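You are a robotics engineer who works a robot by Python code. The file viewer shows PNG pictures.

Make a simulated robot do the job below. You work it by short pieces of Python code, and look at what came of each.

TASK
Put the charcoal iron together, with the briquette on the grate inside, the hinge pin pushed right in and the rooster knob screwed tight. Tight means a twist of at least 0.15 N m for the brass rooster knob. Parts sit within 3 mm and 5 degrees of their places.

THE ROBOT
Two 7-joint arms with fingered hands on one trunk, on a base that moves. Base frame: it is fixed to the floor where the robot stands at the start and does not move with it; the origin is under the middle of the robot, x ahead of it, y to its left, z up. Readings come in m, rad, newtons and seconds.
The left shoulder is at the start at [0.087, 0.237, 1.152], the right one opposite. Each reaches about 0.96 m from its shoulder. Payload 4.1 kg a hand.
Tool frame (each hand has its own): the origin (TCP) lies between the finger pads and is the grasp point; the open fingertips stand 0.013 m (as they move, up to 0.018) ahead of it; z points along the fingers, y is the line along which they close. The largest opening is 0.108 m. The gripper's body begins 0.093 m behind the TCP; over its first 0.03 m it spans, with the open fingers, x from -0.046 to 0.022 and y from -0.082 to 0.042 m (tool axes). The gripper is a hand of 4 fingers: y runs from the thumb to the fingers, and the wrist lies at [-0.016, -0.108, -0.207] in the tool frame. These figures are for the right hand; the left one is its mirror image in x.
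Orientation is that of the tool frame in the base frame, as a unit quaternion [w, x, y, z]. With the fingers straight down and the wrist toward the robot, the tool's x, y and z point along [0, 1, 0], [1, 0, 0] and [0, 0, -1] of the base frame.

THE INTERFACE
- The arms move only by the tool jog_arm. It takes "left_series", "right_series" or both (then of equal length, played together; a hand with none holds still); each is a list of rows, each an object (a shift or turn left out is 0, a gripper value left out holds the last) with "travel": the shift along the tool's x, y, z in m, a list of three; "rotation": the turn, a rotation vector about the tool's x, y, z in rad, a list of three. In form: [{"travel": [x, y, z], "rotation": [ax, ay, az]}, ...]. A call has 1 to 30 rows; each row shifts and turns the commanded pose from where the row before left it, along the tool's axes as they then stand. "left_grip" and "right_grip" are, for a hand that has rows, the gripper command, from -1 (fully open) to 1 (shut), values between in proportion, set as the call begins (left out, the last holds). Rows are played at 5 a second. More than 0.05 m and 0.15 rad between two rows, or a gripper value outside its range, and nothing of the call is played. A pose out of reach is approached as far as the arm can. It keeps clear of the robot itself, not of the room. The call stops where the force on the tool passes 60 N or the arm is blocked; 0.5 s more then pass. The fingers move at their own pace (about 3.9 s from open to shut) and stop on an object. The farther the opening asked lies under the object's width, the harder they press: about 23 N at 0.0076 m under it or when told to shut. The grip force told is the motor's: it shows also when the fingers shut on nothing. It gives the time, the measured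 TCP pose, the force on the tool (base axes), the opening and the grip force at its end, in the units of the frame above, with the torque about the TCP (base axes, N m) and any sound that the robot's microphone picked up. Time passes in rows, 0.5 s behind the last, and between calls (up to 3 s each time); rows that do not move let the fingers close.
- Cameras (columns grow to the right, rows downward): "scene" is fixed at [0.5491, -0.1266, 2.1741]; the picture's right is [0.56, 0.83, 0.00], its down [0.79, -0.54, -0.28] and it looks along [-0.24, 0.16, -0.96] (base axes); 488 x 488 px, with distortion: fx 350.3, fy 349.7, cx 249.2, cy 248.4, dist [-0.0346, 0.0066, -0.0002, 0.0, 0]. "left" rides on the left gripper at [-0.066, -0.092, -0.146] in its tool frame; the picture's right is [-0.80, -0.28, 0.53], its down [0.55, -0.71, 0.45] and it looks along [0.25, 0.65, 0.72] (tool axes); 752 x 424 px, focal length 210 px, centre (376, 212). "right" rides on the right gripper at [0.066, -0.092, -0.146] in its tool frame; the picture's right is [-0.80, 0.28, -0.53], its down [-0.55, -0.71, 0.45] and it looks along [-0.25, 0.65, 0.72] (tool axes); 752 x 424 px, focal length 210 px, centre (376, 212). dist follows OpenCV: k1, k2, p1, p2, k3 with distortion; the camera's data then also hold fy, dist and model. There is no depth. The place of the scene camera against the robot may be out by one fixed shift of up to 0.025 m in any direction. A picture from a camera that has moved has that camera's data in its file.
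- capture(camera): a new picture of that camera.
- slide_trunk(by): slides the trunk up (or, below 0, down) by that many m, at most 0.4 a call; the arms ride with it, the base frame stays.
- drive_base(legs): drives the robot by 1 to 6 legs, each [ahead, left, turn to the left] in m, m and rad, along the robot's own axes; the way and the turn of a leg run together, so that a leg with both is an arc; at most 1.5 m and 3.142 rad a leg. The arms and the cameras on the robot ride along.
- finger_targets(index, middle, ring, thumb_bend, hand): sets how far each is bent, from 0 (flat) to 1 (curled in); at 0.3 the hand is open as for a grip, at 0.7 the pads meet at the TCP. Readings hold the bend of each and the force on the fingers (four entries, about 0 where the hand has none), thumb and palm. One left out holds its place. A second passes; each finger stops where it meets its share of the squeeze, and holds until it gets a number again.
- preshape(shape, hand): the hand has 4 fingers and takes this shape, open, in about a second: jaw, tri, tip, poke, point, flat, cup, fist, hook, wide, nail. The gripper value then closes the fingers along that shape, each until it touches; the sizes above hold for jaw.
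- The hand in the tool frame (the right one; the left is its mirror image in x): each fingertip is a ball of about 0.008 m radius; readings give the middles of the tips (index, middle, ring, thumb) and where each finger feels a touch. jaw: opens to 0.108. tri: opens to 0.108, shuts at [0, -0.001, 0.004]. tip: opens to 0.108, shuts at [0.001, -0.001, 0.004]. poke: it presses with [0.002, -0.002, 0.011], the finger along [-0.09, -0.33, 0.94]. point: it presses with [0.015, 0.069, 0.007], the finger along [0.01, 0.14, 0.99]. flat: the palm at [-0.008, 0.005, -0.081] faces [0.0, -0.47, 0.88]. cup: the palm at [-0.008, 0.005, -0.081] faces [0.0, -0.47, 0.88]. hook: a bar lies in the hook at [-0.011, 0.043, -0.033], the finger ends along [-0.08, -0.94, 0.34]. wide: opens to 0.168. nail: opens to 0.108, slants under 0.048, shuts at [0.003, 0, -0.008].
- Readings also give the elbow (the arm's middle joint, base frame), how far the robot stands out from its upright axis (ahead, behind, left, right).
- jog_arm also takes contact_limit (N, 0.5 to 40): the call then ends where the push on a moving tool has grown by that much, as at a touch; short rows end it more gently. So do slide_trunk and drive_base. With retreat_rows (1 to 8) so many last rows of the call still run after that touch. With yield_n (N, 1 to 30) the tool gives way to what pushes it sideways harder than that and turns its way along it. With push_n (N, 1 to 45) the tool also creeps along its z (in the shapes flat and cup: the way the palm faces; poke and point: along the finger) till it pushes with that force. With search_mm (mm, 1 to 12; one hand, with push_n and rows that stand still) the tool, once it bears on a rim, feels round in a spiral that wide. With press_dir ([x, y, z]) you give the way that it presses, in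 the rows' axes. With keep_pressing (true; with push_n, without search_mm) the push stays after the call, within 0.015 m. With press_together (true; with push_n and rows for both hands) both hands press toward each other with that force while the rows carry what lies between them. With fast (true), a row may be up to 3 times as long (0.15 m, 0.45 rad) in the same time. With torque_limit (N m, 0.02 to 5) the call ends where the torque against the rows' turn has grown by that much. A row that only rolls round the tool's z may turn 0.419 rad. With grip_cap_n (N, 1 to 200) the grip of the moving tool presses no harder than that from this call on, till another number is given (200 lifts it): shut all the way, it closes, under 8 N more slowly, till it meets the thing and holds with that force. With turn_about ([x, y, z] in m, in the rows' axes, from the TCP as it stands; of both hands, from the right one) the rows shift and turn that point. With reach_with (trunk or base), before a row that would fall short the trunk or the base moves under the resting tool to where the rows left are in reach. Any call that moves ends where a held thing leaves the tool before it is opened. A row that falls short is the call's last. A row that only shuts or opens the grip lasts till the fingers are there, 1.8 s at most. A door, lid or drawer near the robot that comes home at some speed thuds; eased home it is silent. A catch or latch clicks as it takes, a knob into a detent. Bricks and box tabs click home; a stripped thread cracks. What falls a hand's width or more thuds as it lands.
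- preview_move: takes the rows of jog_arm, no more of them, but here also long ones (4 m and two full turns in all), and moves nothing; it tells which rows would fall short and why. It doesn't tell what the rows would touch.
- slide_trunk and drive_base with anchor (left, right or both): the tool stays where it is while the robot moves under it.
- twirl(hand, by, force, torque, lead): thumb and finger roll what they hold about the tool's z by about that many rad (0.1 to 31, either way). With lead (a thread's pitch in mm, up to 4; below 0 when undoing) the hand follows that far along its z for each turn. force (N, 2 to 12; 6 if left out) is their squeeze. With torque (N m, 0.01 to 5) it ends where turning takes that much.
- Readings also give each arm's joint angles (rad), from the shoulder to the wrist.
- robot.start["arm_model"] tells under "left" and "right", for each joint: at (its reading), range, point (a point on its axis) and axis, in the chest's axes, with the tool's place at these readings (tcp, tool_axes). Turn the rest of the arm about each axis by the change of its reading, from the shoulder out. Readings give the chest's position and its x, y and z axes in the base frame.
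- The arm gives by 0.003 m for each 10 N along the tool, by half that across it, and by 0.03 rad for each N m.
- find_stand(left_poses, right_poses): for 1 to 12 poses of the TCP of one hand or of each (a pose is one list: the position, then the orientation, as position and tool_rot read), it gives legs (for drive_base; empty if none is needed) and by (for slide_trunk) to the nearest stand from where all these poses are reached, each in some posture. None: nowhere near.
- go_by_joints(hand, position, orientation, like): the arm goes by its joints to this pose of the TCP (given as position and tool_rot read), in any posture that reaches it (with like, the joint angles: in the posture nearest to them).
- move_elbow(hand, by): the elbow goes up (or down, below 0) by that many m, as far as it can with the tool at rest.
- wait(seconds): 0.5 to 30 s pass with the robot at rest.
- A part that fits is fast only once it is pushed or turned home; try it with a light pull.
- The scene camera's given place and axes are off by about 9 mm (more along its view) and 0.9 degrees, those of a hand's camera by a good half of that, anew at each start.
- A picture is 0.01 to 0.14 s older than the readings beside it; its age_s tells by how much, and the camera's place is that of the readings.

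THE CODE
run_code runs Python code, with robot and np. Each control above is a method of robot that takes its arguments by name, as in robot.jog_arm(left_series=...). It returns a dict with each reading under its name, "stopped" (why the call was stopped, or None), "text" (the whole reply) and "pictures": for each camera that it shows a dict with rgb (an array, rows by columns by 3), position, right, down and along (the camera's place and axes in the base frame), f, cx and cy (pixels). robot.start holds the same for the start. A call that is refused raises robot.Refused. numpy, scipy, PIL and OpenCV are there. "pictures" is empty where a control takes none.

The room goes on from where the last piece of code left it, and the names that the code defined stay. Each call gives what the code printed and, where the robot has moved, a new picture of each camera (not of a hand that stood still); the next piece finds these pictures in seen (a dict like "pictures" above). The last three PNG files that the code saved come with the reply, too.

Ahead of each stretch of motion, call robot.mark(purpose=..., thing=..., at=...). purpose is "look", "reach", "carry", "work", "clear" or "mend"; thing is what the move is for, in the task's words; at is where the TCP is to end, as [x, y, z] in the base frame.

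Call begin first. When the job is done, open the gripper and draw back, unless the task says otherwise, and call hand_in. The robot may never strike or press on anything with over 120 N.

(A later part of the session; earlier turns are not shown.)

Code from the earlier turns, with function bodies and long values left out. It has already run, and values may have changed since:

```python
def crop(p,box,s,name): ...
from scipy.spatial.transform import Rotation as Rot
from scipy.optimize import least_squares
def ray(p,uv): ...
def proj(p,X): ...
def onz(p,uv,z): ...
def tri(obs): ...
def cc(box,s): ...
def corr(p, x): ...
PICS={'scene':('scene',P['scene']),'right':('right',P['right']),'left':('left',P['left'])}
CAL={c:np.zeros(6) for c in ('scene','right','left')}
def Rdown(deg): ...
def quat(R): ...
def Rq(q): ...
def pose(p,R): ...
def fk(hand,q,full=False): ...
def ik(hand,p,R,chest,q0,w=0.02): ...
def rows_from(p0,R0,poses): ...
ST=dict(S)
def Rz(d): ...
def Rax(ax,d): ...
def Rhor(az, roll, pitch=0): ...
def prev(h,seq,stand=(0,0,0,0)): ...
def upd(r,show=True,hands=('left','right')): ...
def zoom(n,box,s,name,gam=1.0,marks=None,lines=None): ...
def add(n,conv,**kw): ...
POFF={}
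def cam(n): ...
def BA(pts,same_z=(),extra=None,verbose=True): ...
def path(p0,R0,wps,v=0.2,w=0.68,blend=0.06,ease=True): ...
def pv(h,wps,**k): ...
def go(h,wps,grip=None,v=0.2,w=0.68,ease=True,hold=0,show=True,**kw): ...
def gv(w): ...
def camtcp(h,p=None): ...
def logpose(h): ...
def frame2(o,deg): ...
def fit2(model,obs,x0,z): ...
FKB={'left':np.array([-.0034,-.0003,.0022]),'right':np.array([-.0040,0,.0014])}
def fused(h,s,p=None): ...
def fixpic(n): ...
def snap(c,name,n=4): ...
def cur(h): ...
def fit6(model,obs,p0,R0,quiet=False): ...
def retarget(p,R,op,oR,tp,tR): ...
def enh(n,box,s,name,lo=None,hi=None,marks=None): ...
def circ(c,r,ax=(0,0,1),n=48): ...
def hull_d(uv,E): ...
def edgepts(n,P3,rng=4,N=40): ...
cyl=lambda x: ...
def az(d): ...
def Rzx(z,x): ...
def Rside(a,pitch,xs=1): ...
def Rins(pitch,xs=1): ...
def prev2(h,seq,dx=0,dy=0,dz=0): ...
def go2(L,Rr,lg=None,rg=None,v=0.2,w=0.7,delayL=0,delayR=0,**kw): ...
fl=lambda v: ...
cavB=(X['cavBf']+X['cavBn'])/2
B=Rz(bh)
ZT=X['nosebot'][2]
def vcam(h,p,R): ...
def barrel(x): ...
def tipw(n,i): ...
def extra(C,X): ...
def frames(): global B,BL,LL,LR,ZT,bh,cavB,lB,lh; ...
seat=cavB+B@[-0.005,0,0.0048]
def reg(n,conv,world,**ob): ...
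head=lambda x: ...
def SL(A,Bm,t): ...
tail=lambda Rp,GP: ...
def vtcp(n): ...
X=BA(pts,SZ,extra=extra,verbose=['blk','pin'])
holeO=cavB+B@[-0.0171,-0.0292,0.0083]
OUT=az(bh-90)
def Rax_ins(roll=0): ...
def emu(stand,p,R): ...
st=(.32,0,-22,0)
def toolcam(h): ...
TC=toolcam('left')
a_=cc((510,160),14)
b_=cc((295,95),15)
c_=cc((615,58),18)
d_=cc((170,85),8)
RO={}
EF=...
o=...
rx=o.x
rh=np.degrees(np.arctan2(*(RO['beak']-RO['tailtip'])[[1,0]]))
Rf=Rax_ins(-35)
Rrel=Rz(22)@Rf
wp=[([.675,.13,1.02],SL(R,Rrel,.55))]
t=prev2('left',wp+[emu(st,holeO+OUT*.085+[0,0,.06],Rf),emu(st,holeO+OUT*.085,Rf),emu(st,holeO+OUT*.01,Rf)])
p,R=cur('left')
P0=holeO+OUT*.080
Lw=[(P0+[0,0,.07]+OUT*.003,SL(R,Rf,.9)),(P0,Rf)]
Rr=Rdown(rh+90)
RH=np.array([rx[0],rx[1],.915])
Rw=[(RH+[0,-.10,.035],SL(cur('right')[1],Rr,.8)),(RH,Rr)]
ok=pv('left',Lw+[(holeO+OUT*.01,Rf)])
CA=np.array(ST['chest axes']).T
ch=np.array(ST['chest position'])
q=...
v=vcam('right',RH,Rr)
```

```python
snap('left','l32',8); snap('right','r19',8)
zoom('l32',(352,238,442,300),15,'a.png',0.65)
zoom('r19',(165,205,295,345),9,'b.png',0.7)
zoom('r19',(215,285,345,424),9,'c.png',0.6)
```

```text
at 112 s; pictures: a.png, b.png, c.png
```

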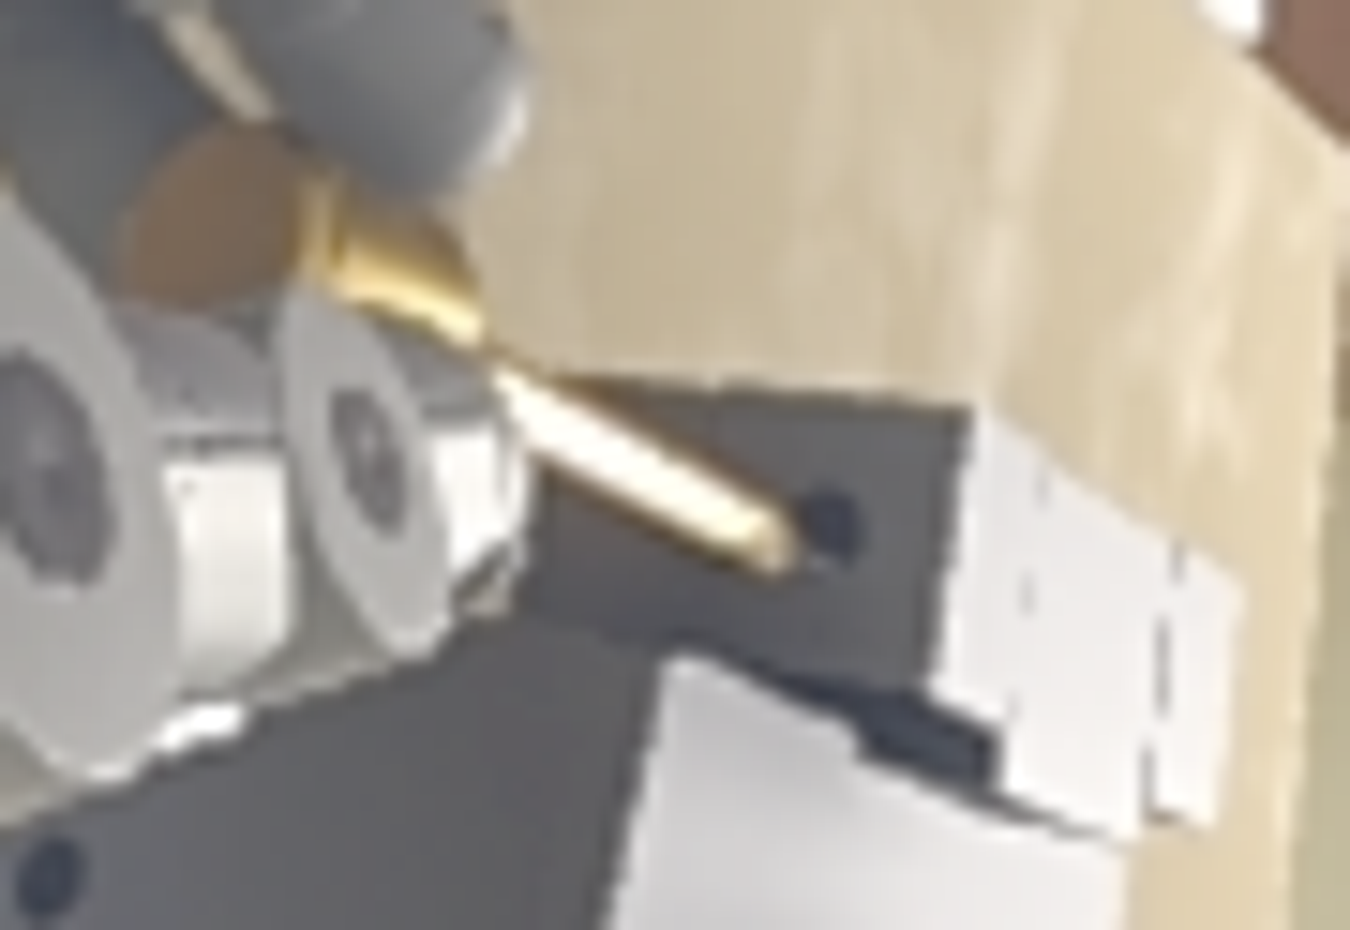

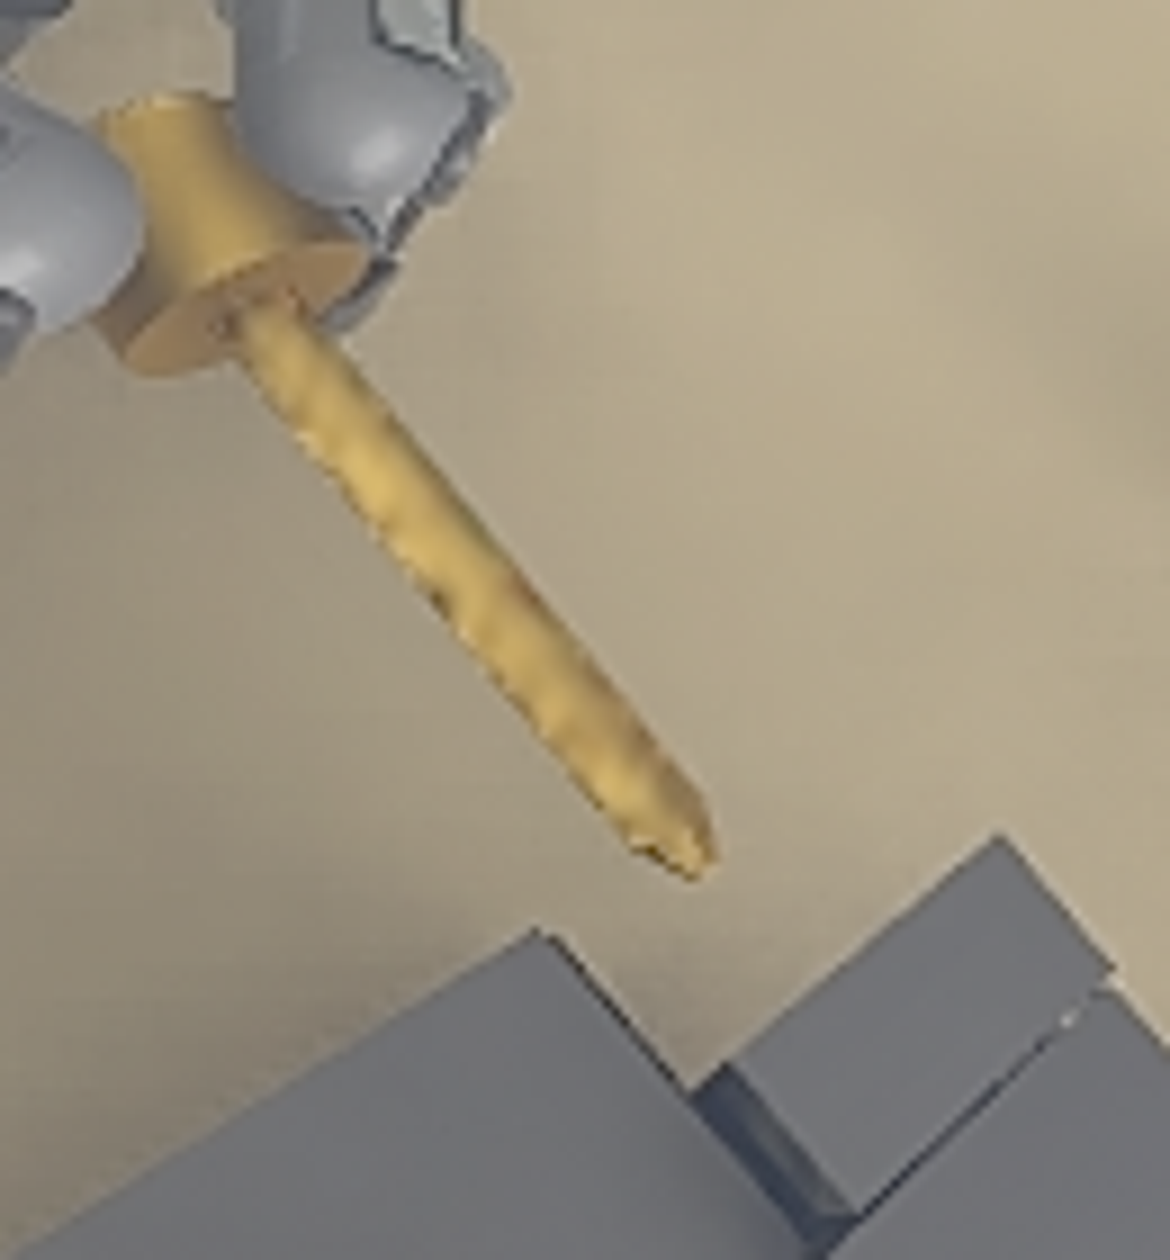

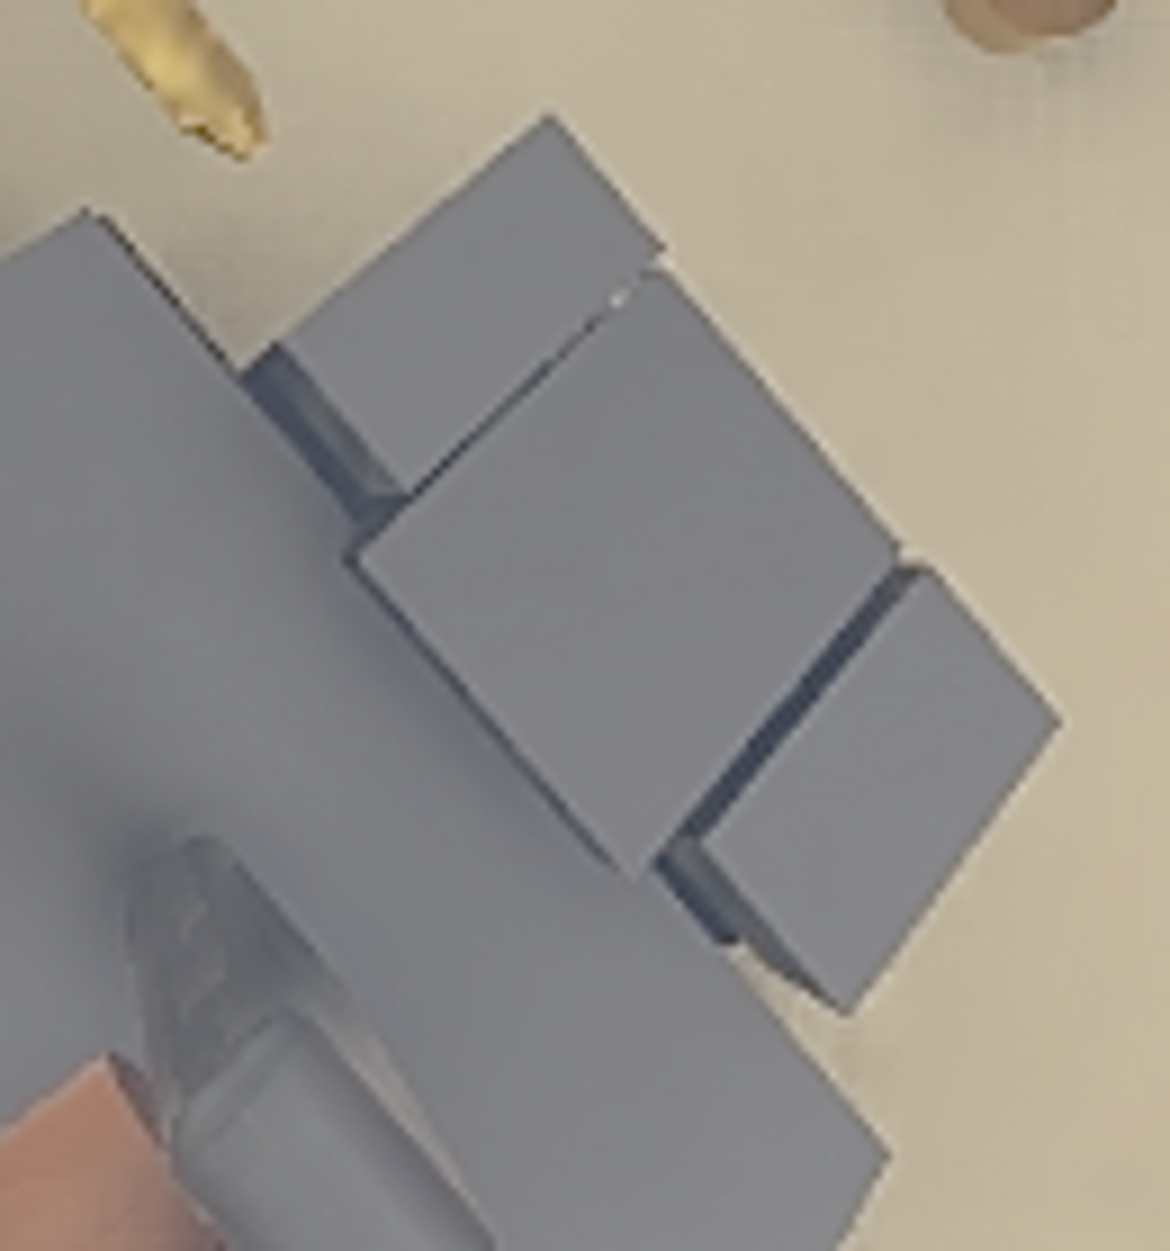

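```python
a_=cc((352,238),15); b_=cc((165,205),9); c_=cc((215,285),9)
W=dict(X); W['holeO']=holeO
reg('l32',a_,W,lugF_ob=(975,405),lugF_of=(930,690),lugN_ob=(1243,585),lugN_of=(1208,828),lugN_if=(1157,812),holeO=(826,527))
reg('r19',c_,W,lugF_ob=(551,111),lugF_of=(281,340),lugF_ib=(668,249),lugF_if=(408,492),lugN_ib=(927,566),lugN_ob=(1064,720),lugN_of=(848,1018),lugN_if=(699,842))
for k,u in dict(lidlug2=(654,264),lidlug1=(903,549),lidlug3=(357,558)).items(): print(k,B.T@(onz(cam('r19'),c_(*u),X['lugF_ob'][2]-.0005)-cavB))
def pinfit(nl,nr,Lo,Ro,x0=None,L=None):
    # x: head underside (body axes, from the hole), slopes, length
    def g_(x):
        h=holeO+B@x[:3]; d=B@np.array([x[3],1,x[4]]); d/=np.linalg.norm(d); return h,d
    def f(x):
        h,d=g_(x); res=[]
        for n,O in((nl,Lo),(nr,Ro)):
            c=cam(n); A,Bq=proj(c,h),proj(c,h+d*x[5]); t=(Bq-A)/np.linalg.norm(Bq-A); nn=np.array([-t[1],t[0]])
            if 'under' in O: res+=list((A-O['under'])/.6)
            if 'top' in O: res+=list((proj(c,h-d*.0165)-O['top'])/.6)
            if 'tip' in O: res+=list((Bq-O['tip'])/.4)
            for u in O.get('line',[]): res.append(nn@(np.array(u)-A)/.3)
        if L: res.append((x[5]-L)/.0003)
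        return np.array(res)
    o=least_squares(f,x0 if x0 is not None else [0,-.065,0,0,0,.052],x_scale=[.001]*3+[.02]*2+[.001]); h,d=g_(o.x)
    print('under',o.x[:3],'tip',B.T@(h+d*o.x[5]-holeO),'slopes deg',np.degrees(o.x[3:5]),'L',o.x[5],o.fun.round(1)); return h,d,o.x[5]
h,d,PL=pinfit('l32','r19',dict(top=a_(222,240),tip=a_(785,553),line=[a_(600,450),a_(700,507)]),dict(under=b_(245,310),tip=b_(708,870),line=[b_(390,478),b_(616,768)]))
pv_,Rv_=vtcp('l32'); print('in tool',Rv_.T@(h-pv_),Rv_.T@(h+d*PL-pv_),pv_-PICS['l32'][1]['tcp'])
```

```text
reg l32 [ 0.0008  0.0003 -0.     -0.0001  0.0007 -0.0007] [ 0.   0.1  0.4  0.1 -0.4 -0.1  0.2  0.2 -0.1 -0.6 -0.   0.3]
reg r19 [ 0.0007  0.0009 -0.0008 -0.0012 -0.     -0.001 ] [-0.3  0.   0.2 -0.3 -0.6 -0.4  0.2  0.1  0.4  0.1 -0.4 -0.1 -0.1 -0.2  0.6  0.9]
lidlug2 [-0.0267 -0.0151  0.0186]
lidlug1 [-0.0272  0.0143  0.0186]
lidlug3 [-0.0022 -0.0144  0.0186]
under [ 0.0031 -0.0675  0.0017] tip [ 0.004 -0.012  0.003] slopes deg [0.9948 1.3459] L 0.055529457474306335 [-0.   0.1 -0.   0.1 -0.1  0.1  0.7 -0.6 -0.8  0.7 -0.9  1.4]
in tool [ 0.0012 -0.0019  0.0129] [ 0.0006 -0.0035  0.0684] [-0.0007 -0.0001  0.0008]
at 112 s; pictures: none, as the robot has not moved
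```

```python
def align(n,h,d,L,gap):
    pv_,Rv_=vtcp(n); p,R=PICS[n][1]['tcp'],PICS[n][1]['R']
    ax=np.cross(d,-OUT); D=Rot.from_rotvec(ax).as_matrix(); tip=h+d*L
    return p+(holeO+OUT*gap+D@(pv_-tip))-pv_,D@R
p1,R1=align('l32',h,d,PL,0.0035)
robot.mark(purpose='work',thing='hinge pin',at=fl(holeO+OUT*.013))
go('left',[(p1,R1)],v=0.025,w=0.1); logpose('left')
snap('left','l33',8); snap('right','r20',8)
zoom('l33',(352,238,442,300),15,'a.png',0.65)
zoom('r20',(165,205,295,345),9,'b.png',0.7)
```

```text
t 113.4 stopped: None
  left [0.9328, -0.0266, 0.869] [0.083, -0.628, -0.338, 0.696] F [-1.0, 0.1, 0.1] T [0.01, -0.03, 0.02] w 0.0071 g 6.6 [2.8, 6.1, 0.1, 0.1, 6.3, 0.1]
   left_touch : [[-0.0043, 0.0039, 0.0042], [0.0063, 0.0063, 0.0038], None, [0.0016, -0.0083, 0.003]]
   left joints allow a turn about the tool's z of : [1.396, -1.571]
   cam in tool [-0.0637 -0.0918 -0.1452] fk-tcp [-0.0032  0.0008  0.0028] chest [0.3265 0.0006 1.1444]
at 113 s; pictures: scene, left, a.png, b.png
```

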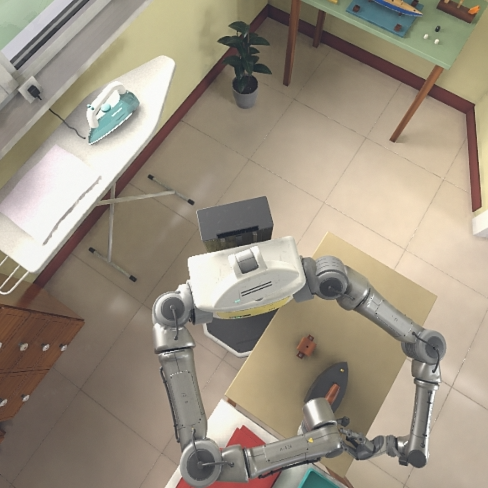

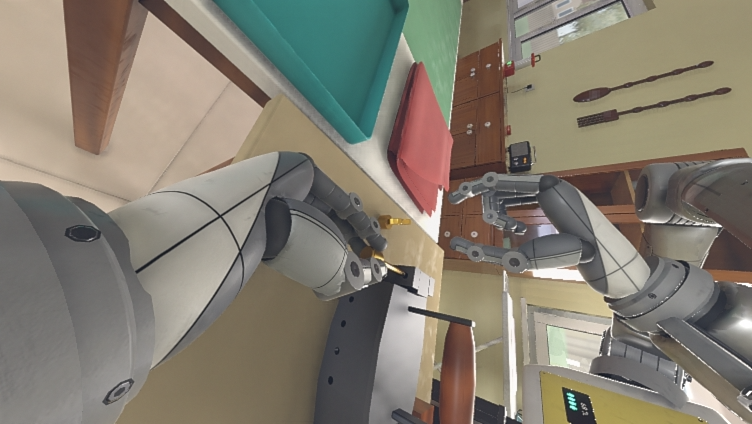

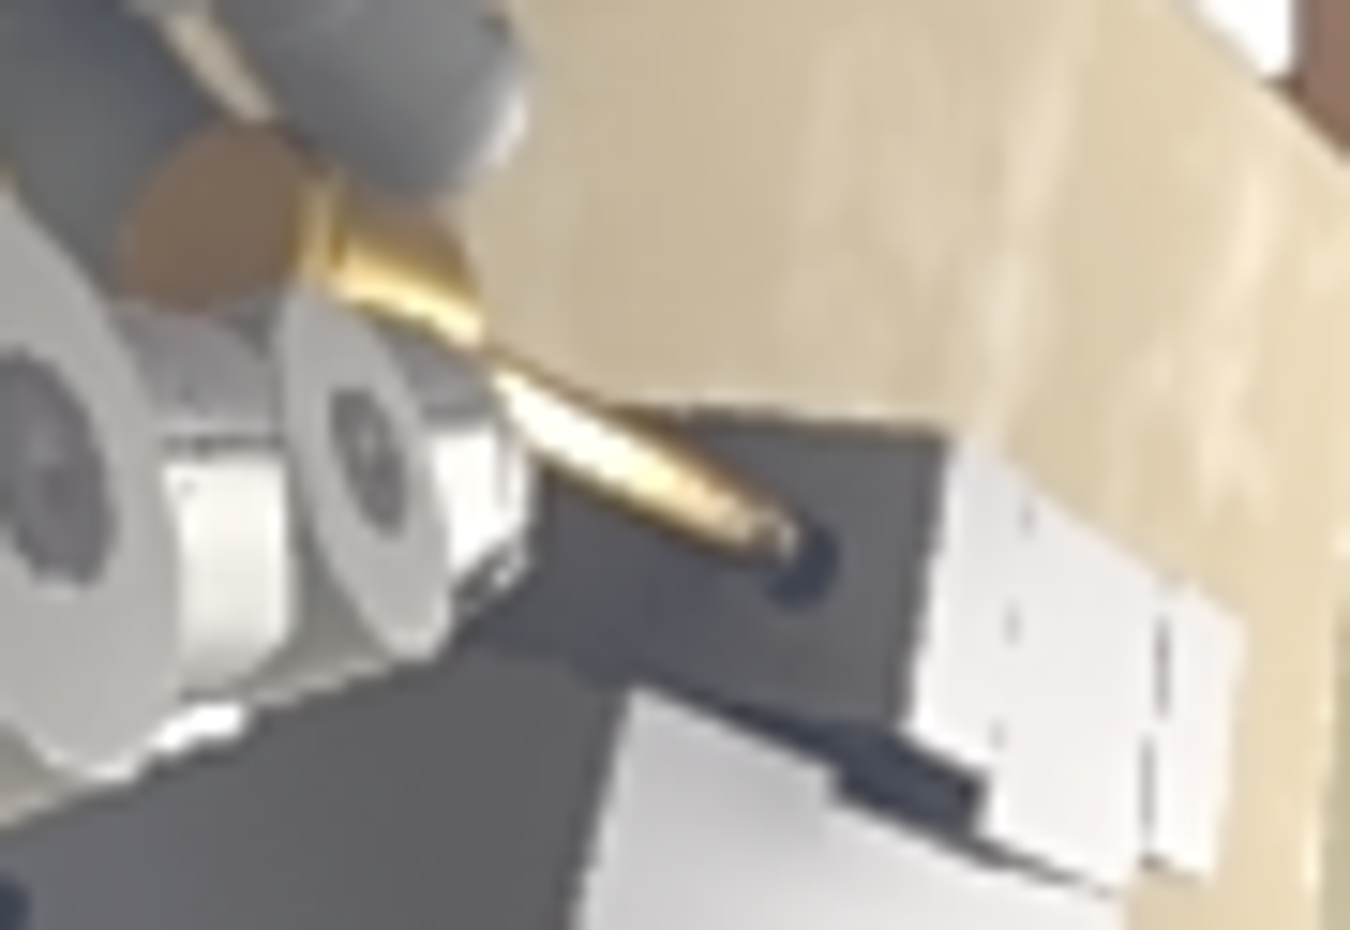

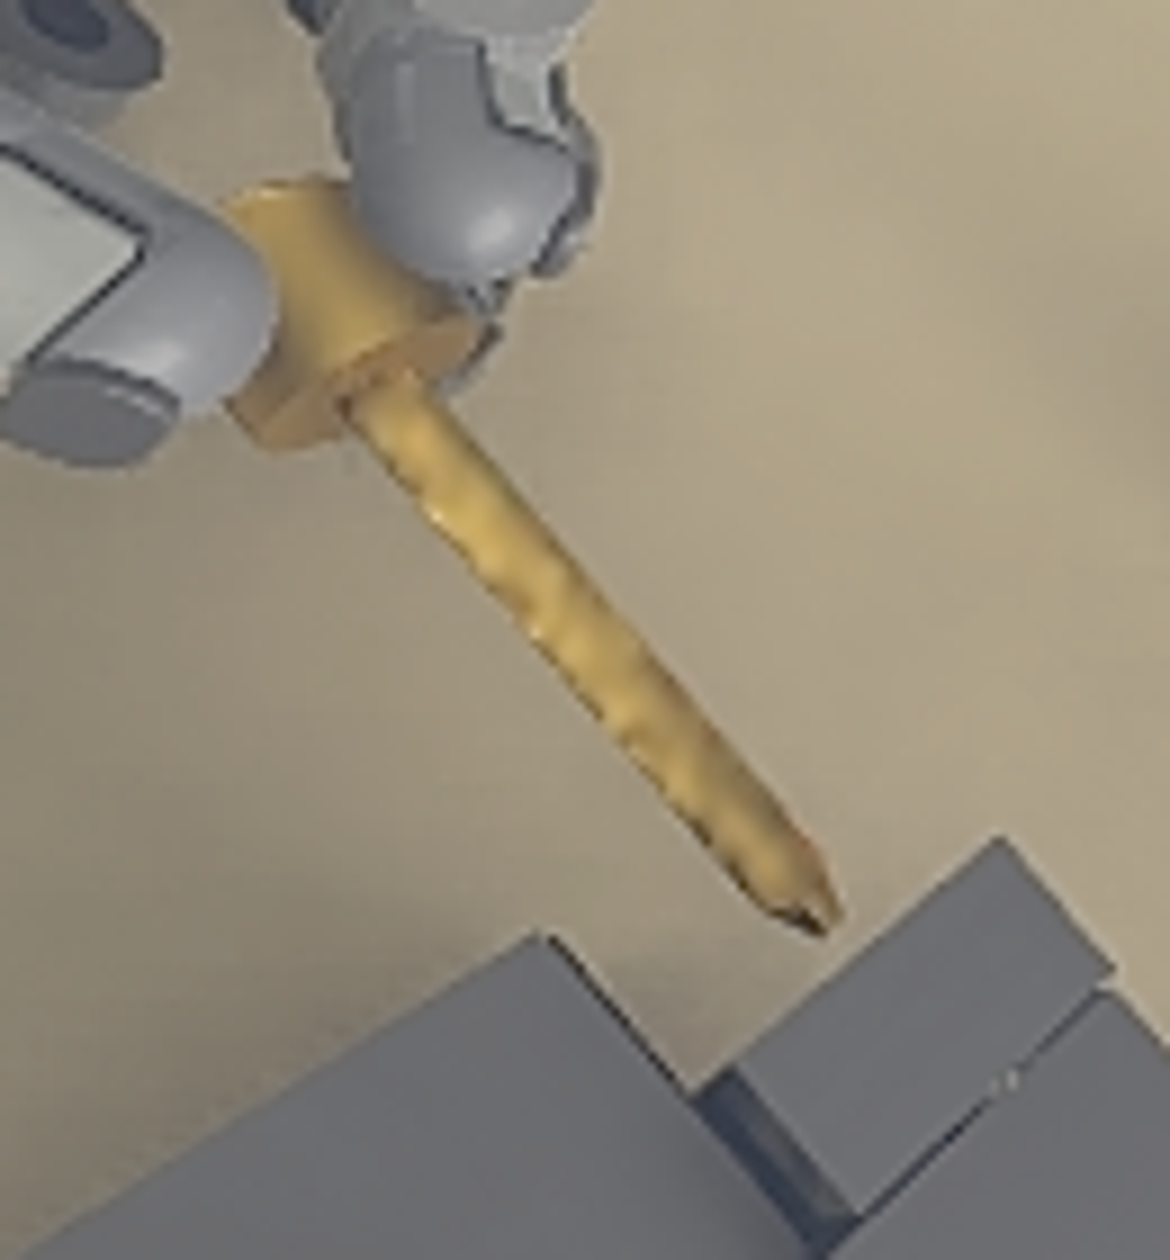

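```python
def same(n,m): POFF[n]=POFF[m]; PICS[n]=(PICS[m][0],dict(PICS[m][1],rgb=PICS[n][1]['rgb']))
same('r20','r19')
reg('l33',a_,W,lugF_ob=(953,432),lugF_of=(905,730),lugN_ob=(1246,624),lugN_of=(1208,880),lugN_if=(1152,856),holeO=(797,563))
h,d,_=pinfit('l33','r20',dict(top=a_(222,240),tip=a_(785,551),line=[a_(600,450),a_(700,505)]),dict(under=b_(372,385),tip=b_(834,927),line=[b_(520,560),b_(730,805)]),L=PL)
tipo=B.T@(h+d*PL-holeO)
if abs(tipo[0])<0.0015 and abs(tipo[2])<0.0015:
    p,R=cur('left'); sh=-B@[tipo[0],0,tipo[2]]
    r_=go('left',[(p+sh-OUT*.0015,R),(p+sh-OUT*.030,R)],v=0.012,contact_limit=3)
    print('went',B.T@(cur('left')[0]-p))
    snap('left','l34'); snap('right','r21'); same('r21','r19')
    zoom('l34',(340,225,450,310),12,'a.png',0.65)
    zoom('r21',(180,220,345,410),7,'b.png',0.7,marks=[X[k] for k in X if k[:3] in('lug',)])
```

```text
reg l33 [ 0.0013  0.0008 -0.0002 -0.0012  0.0011 -0.0001] [ 0.1  0.2  0.4  0.  -0.5  0.1  0.1  0.1 -0.2 -0.3  0.2  0. ]
under [-0.     -0.0583 -0.0005] tip [-0.0003 -0.0028  0.0001] slopes deg [-0.2464  0.579 ] L 0.055572998347993285 [-0.1  0.6  0.  -0.  -0.1  0.1  0.1  0.  -0.2 -0.   0.4 -0.1  0.1]
t 116.9 stopped: None
  left [0.9038, -0.0371, 0.8676] [0.084, -0.629, -0.339, 0.695] F [-0.1, 0.7, -0.8] T [-0.02, 0.03, -0.02] w 0.0073 g 6.8 [3.2, 5.2, 0.1, 0.0, 6.3, 0.0]
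   left_touch : [[-0.0054, 0.0044, 0.0048], [0.0064, 0.0056, 0.0045], None, [0.0004, -0.0081, 0.0024]]
   left joints allow a turn about the tool's z of : [1.571, -1.745]
went [ 0.0003  0.0309 -0.0009]
at 117 s; pictures: scene, left, a.png, b.png
```

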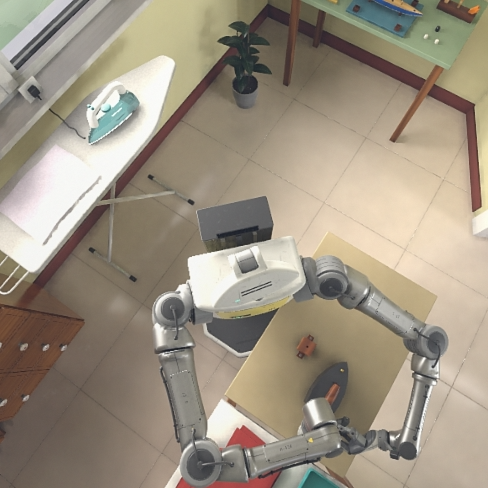

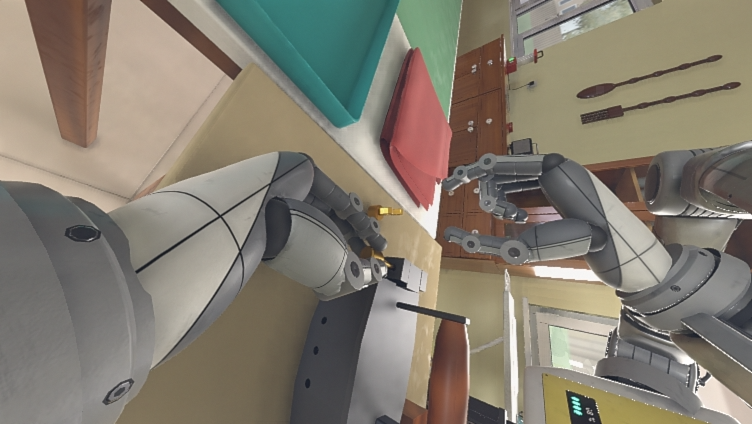

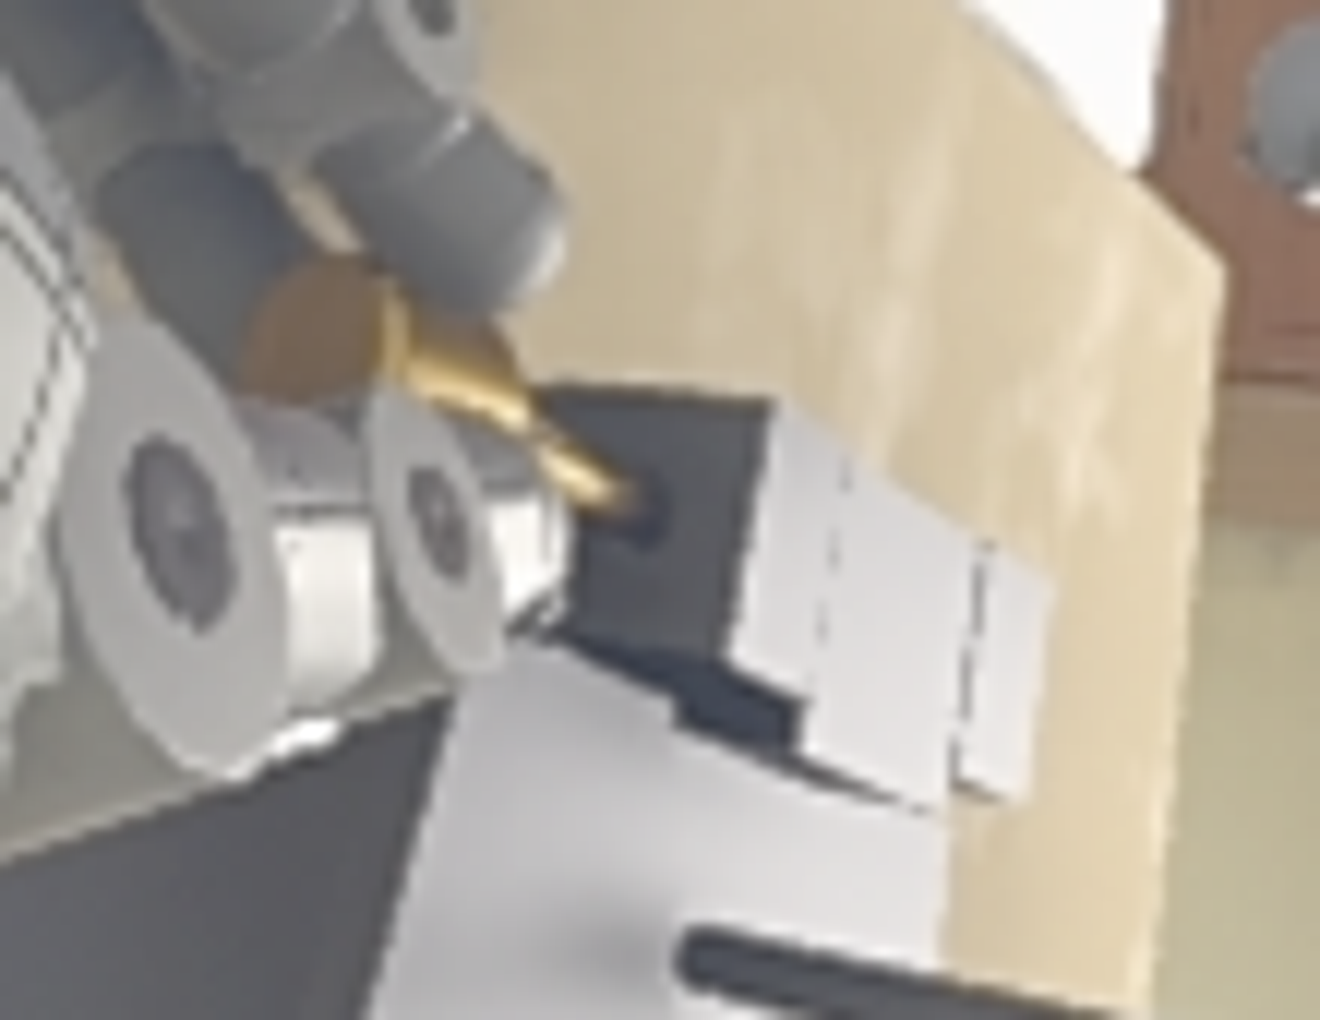

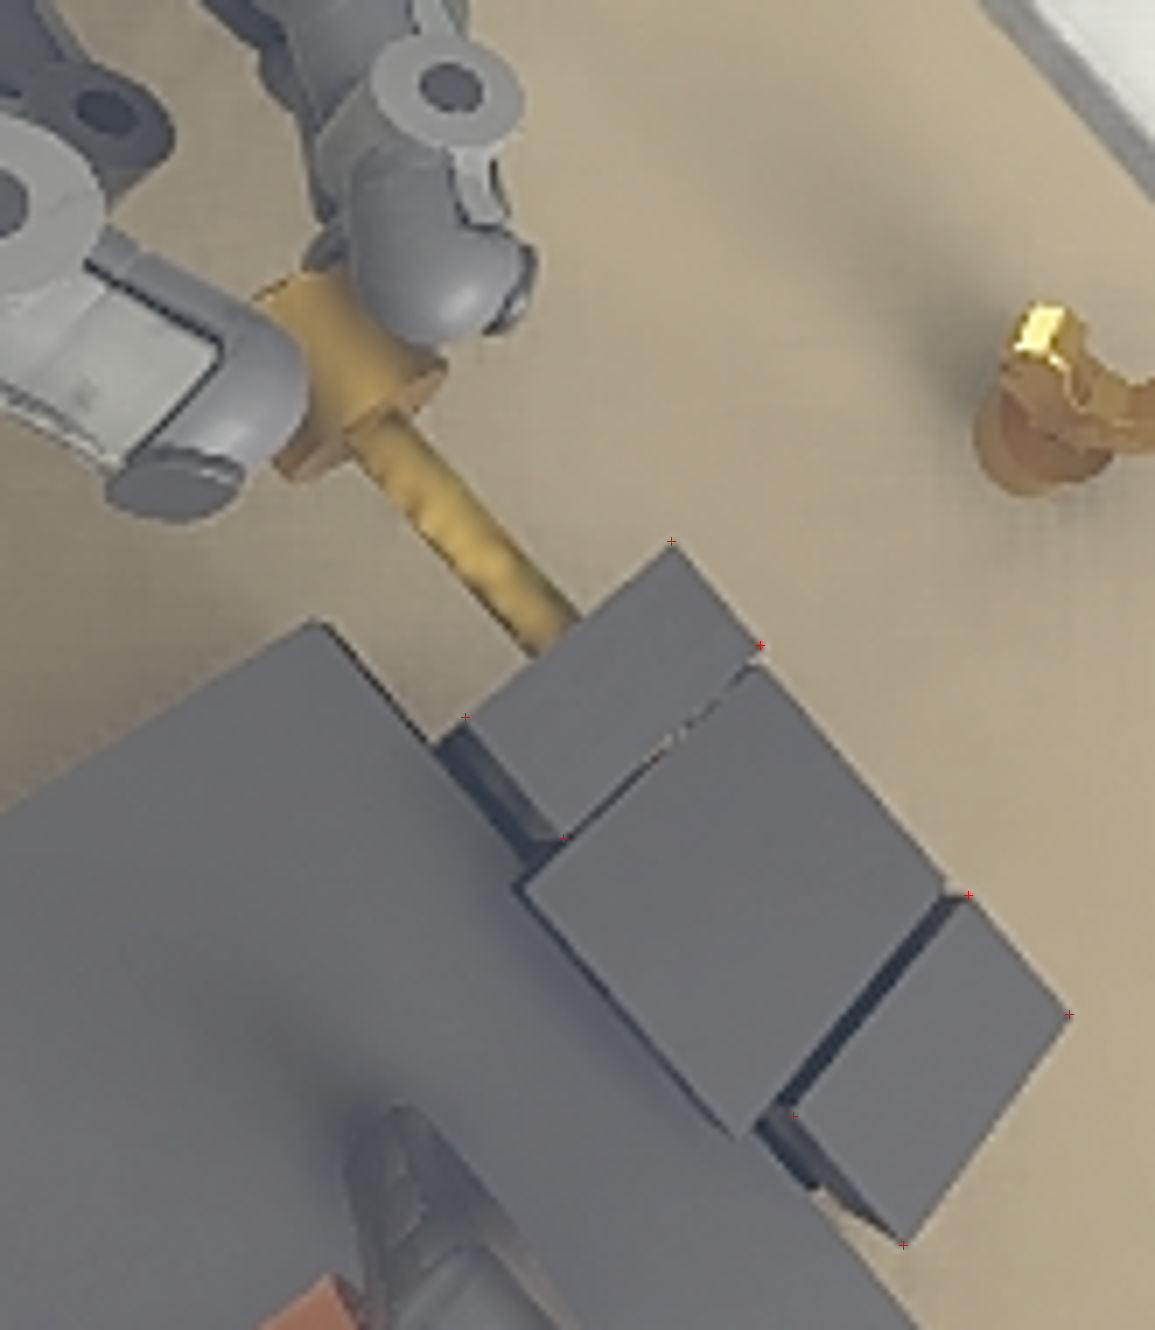

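```python
p,R=cur('left')
r_=go('left',[(p-OUT*.029+[0,0,.0005],R)],v=0.012,contact_limit=4)
print('went',B.T@(cur('left')[0]-p)); print(ST['left_fingertips'])
snap('left','l35'); snap('right','r22'); same('r22','r19')
zoom('l35',(340,215,450,300),12,'a.png',0.65)
zoom('r22',(180,220,345,410),7,'b.png',0.7,marks=[X[k] for k in X if k[:3] in('lug',)])
```

```text
t 120.4 stopped: None
  left [0.8767, -0.0471, 0.8693] [0.083, -0.629, -0.34, 0.694] F [1.0, -0.5, 0.3] T [-0.05, -0.01, -0.02] w 0.0076 g 6.7 [3.2, 5.5, 0.1, 0.1, 6.4, 0.1]
   left_touch : [[-0.005, 0.0042, 0.0043], [0.0062, 0.0059, 0.0038], None, [0.0008, -0.0081, 0.0021]]
   left joints allow a turn about the tool's z of : [1.571, -1.92]
went [0.0003 0.0291 0.0011]
[[-0.0098, 0.0068, 0.0029], [0.0096, 0.0104, 0.004], [0.0268, -0.0054, -0.0705], [-0.0005, -0.0141, 0.003]]
at 120 s; pictures: scene, left, a.png, b.png
```

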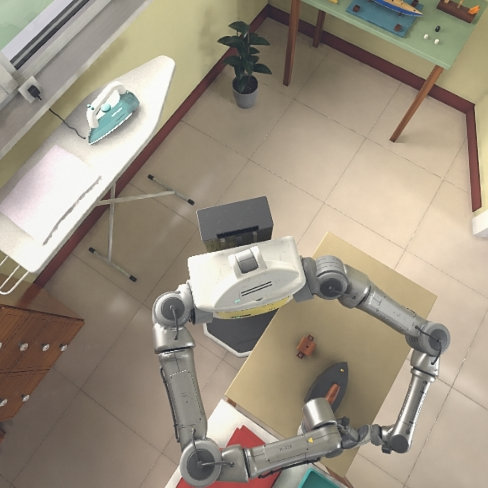

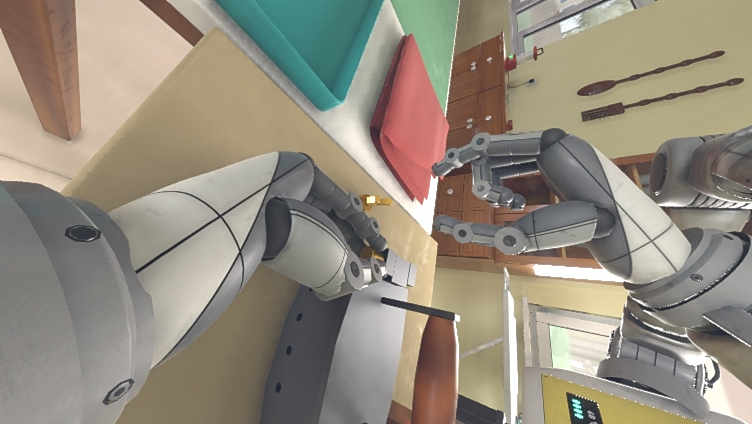

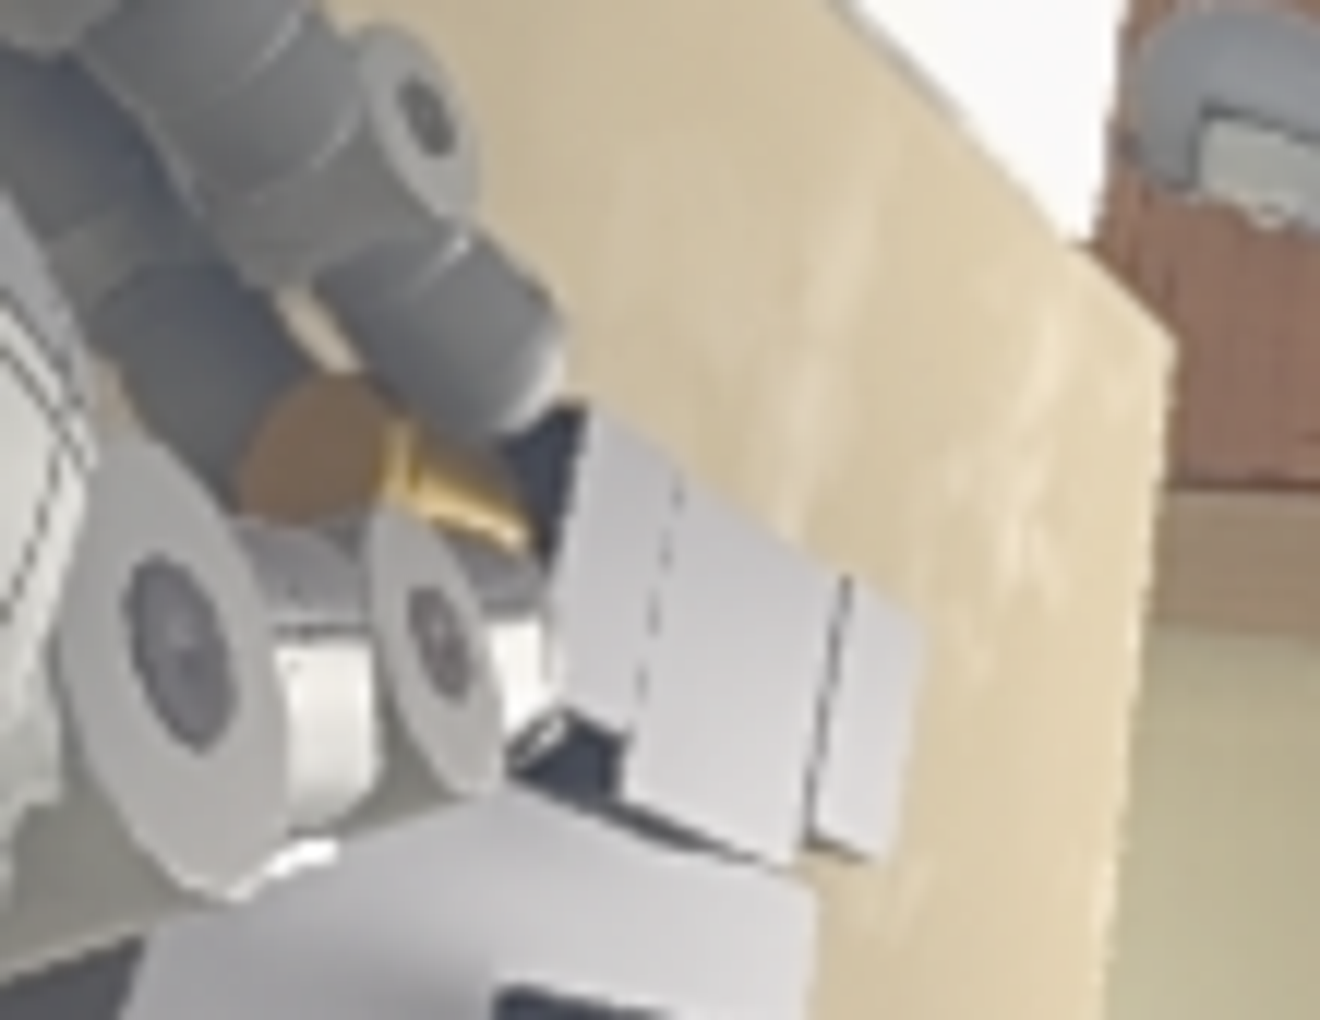

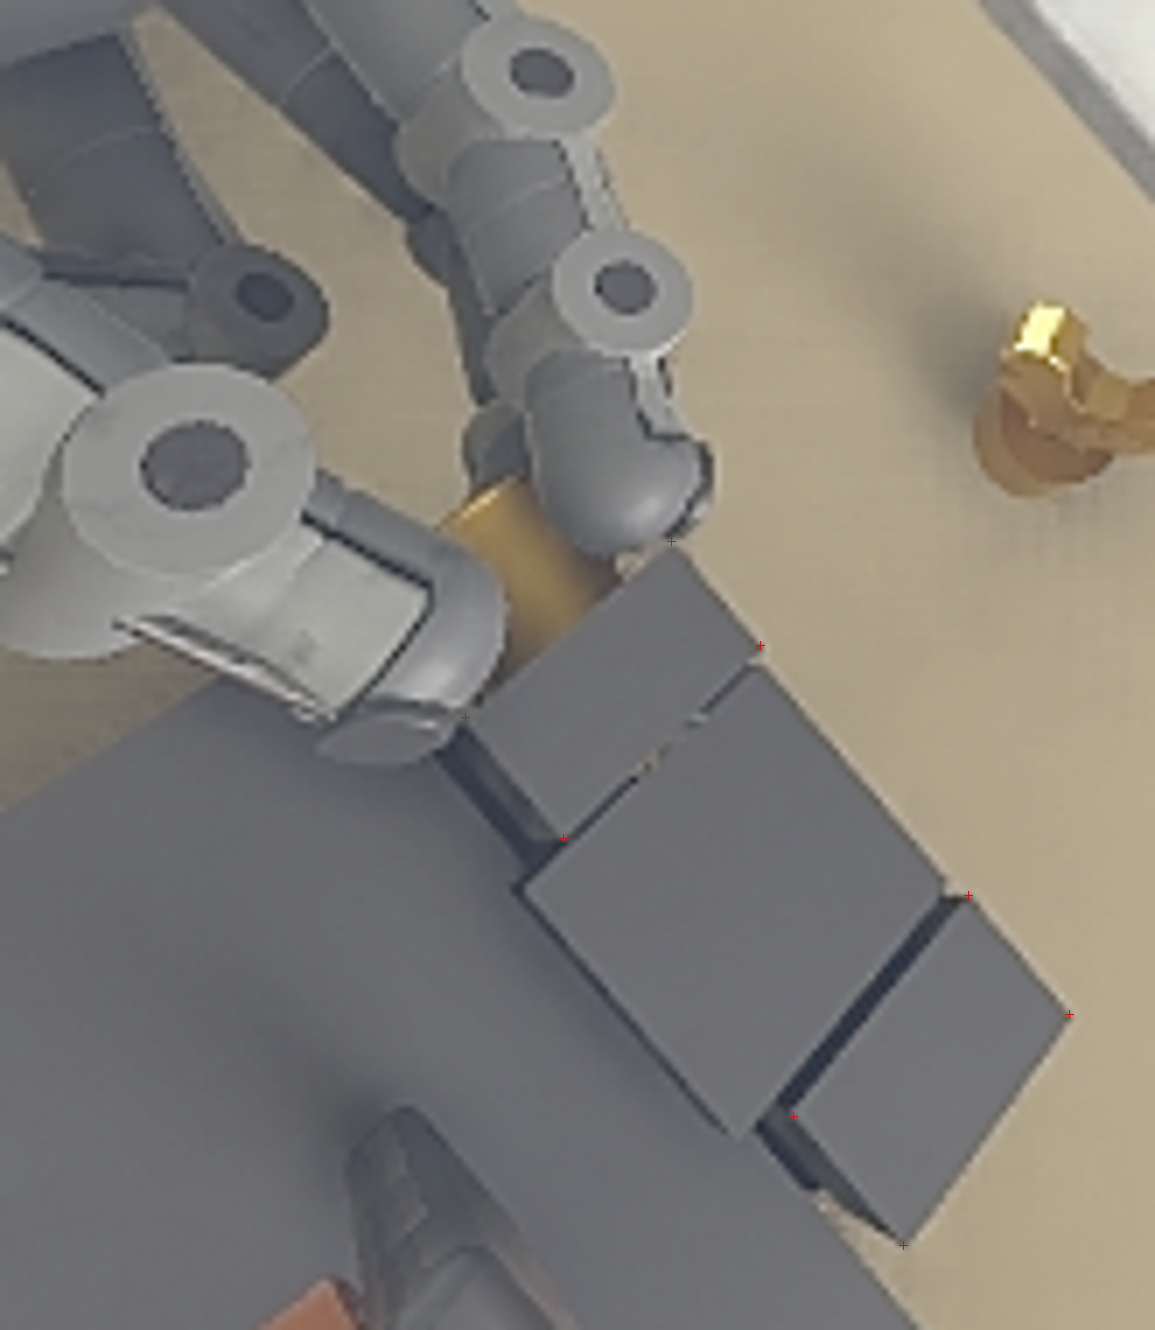

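```python
b_=cc((180,220),7)
print('rim',B.T@(onz(cam('r22'),b_(480,499),holeO[2]+.0075)-holeO),'before',B.T@(onz(cam('r21'),b_(284,279),holeO[2]+.0075)-holeO),B.T@(onz(cam('r21'),b_(368,412),holeO[2]+.0075)-holeO))
p,R=cur('left')
r_=upd(robot.jog_arm(left_series=[{}]*6,push_n=4.5),hands=('left',))
print('went',B.T@(cur('left')[0]-p)); print(ST['left_fingertips'])
snap('left','l36'); snap('right','r23'); same('r23','r19')
zoom('l36',(340,215,450,300),12,'a.png',0.65)
zoom('r23',(180,220,345,410),7,'b.png',0.7,marks=[X[k] for k in X if k[:3] in('lug',)])
```

```text
rim [-0.0013 -0.0153  0.0075] before [-0.0006 -0.0438  0.0075] [ 0.001  -0.0284  0.0075]
t 122.1 stopped: None
  left [0.8762, -0.0475, 0.8683] [0.083, -0.629, -0.34, 0.694] F [4.6, 2.4, 0.8] T [0.02, 0.02, -0.02] w 0.0072 g 9.8 [4.1, 8.5, 0.0, 0.0, 10.5, 0.0]
   left_mean force : [3.41, 1.73, 0.88]
   left_touch : [[-0.0053, 0.0032, 0.0046], [0.0059, 0.0069, 0.0047], None, [0.0004, -0.0074, 0.0032]]
   right_mean force : [-0.11, 0.1, -0.15]
   left joints allow a turn about the tool's z of : [1.745, -1.92]
went [-0.0001  0.0002 -0.0003]
[[-0.0094, 0.0073, 0.0036], [0.009, 0.0103, 0.0036], [0.0268, -0.0054, -0.0705], [-0.0005, -0.0141, 0.003]]
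at 122 s; pictures: scene, a.png, b.png
```

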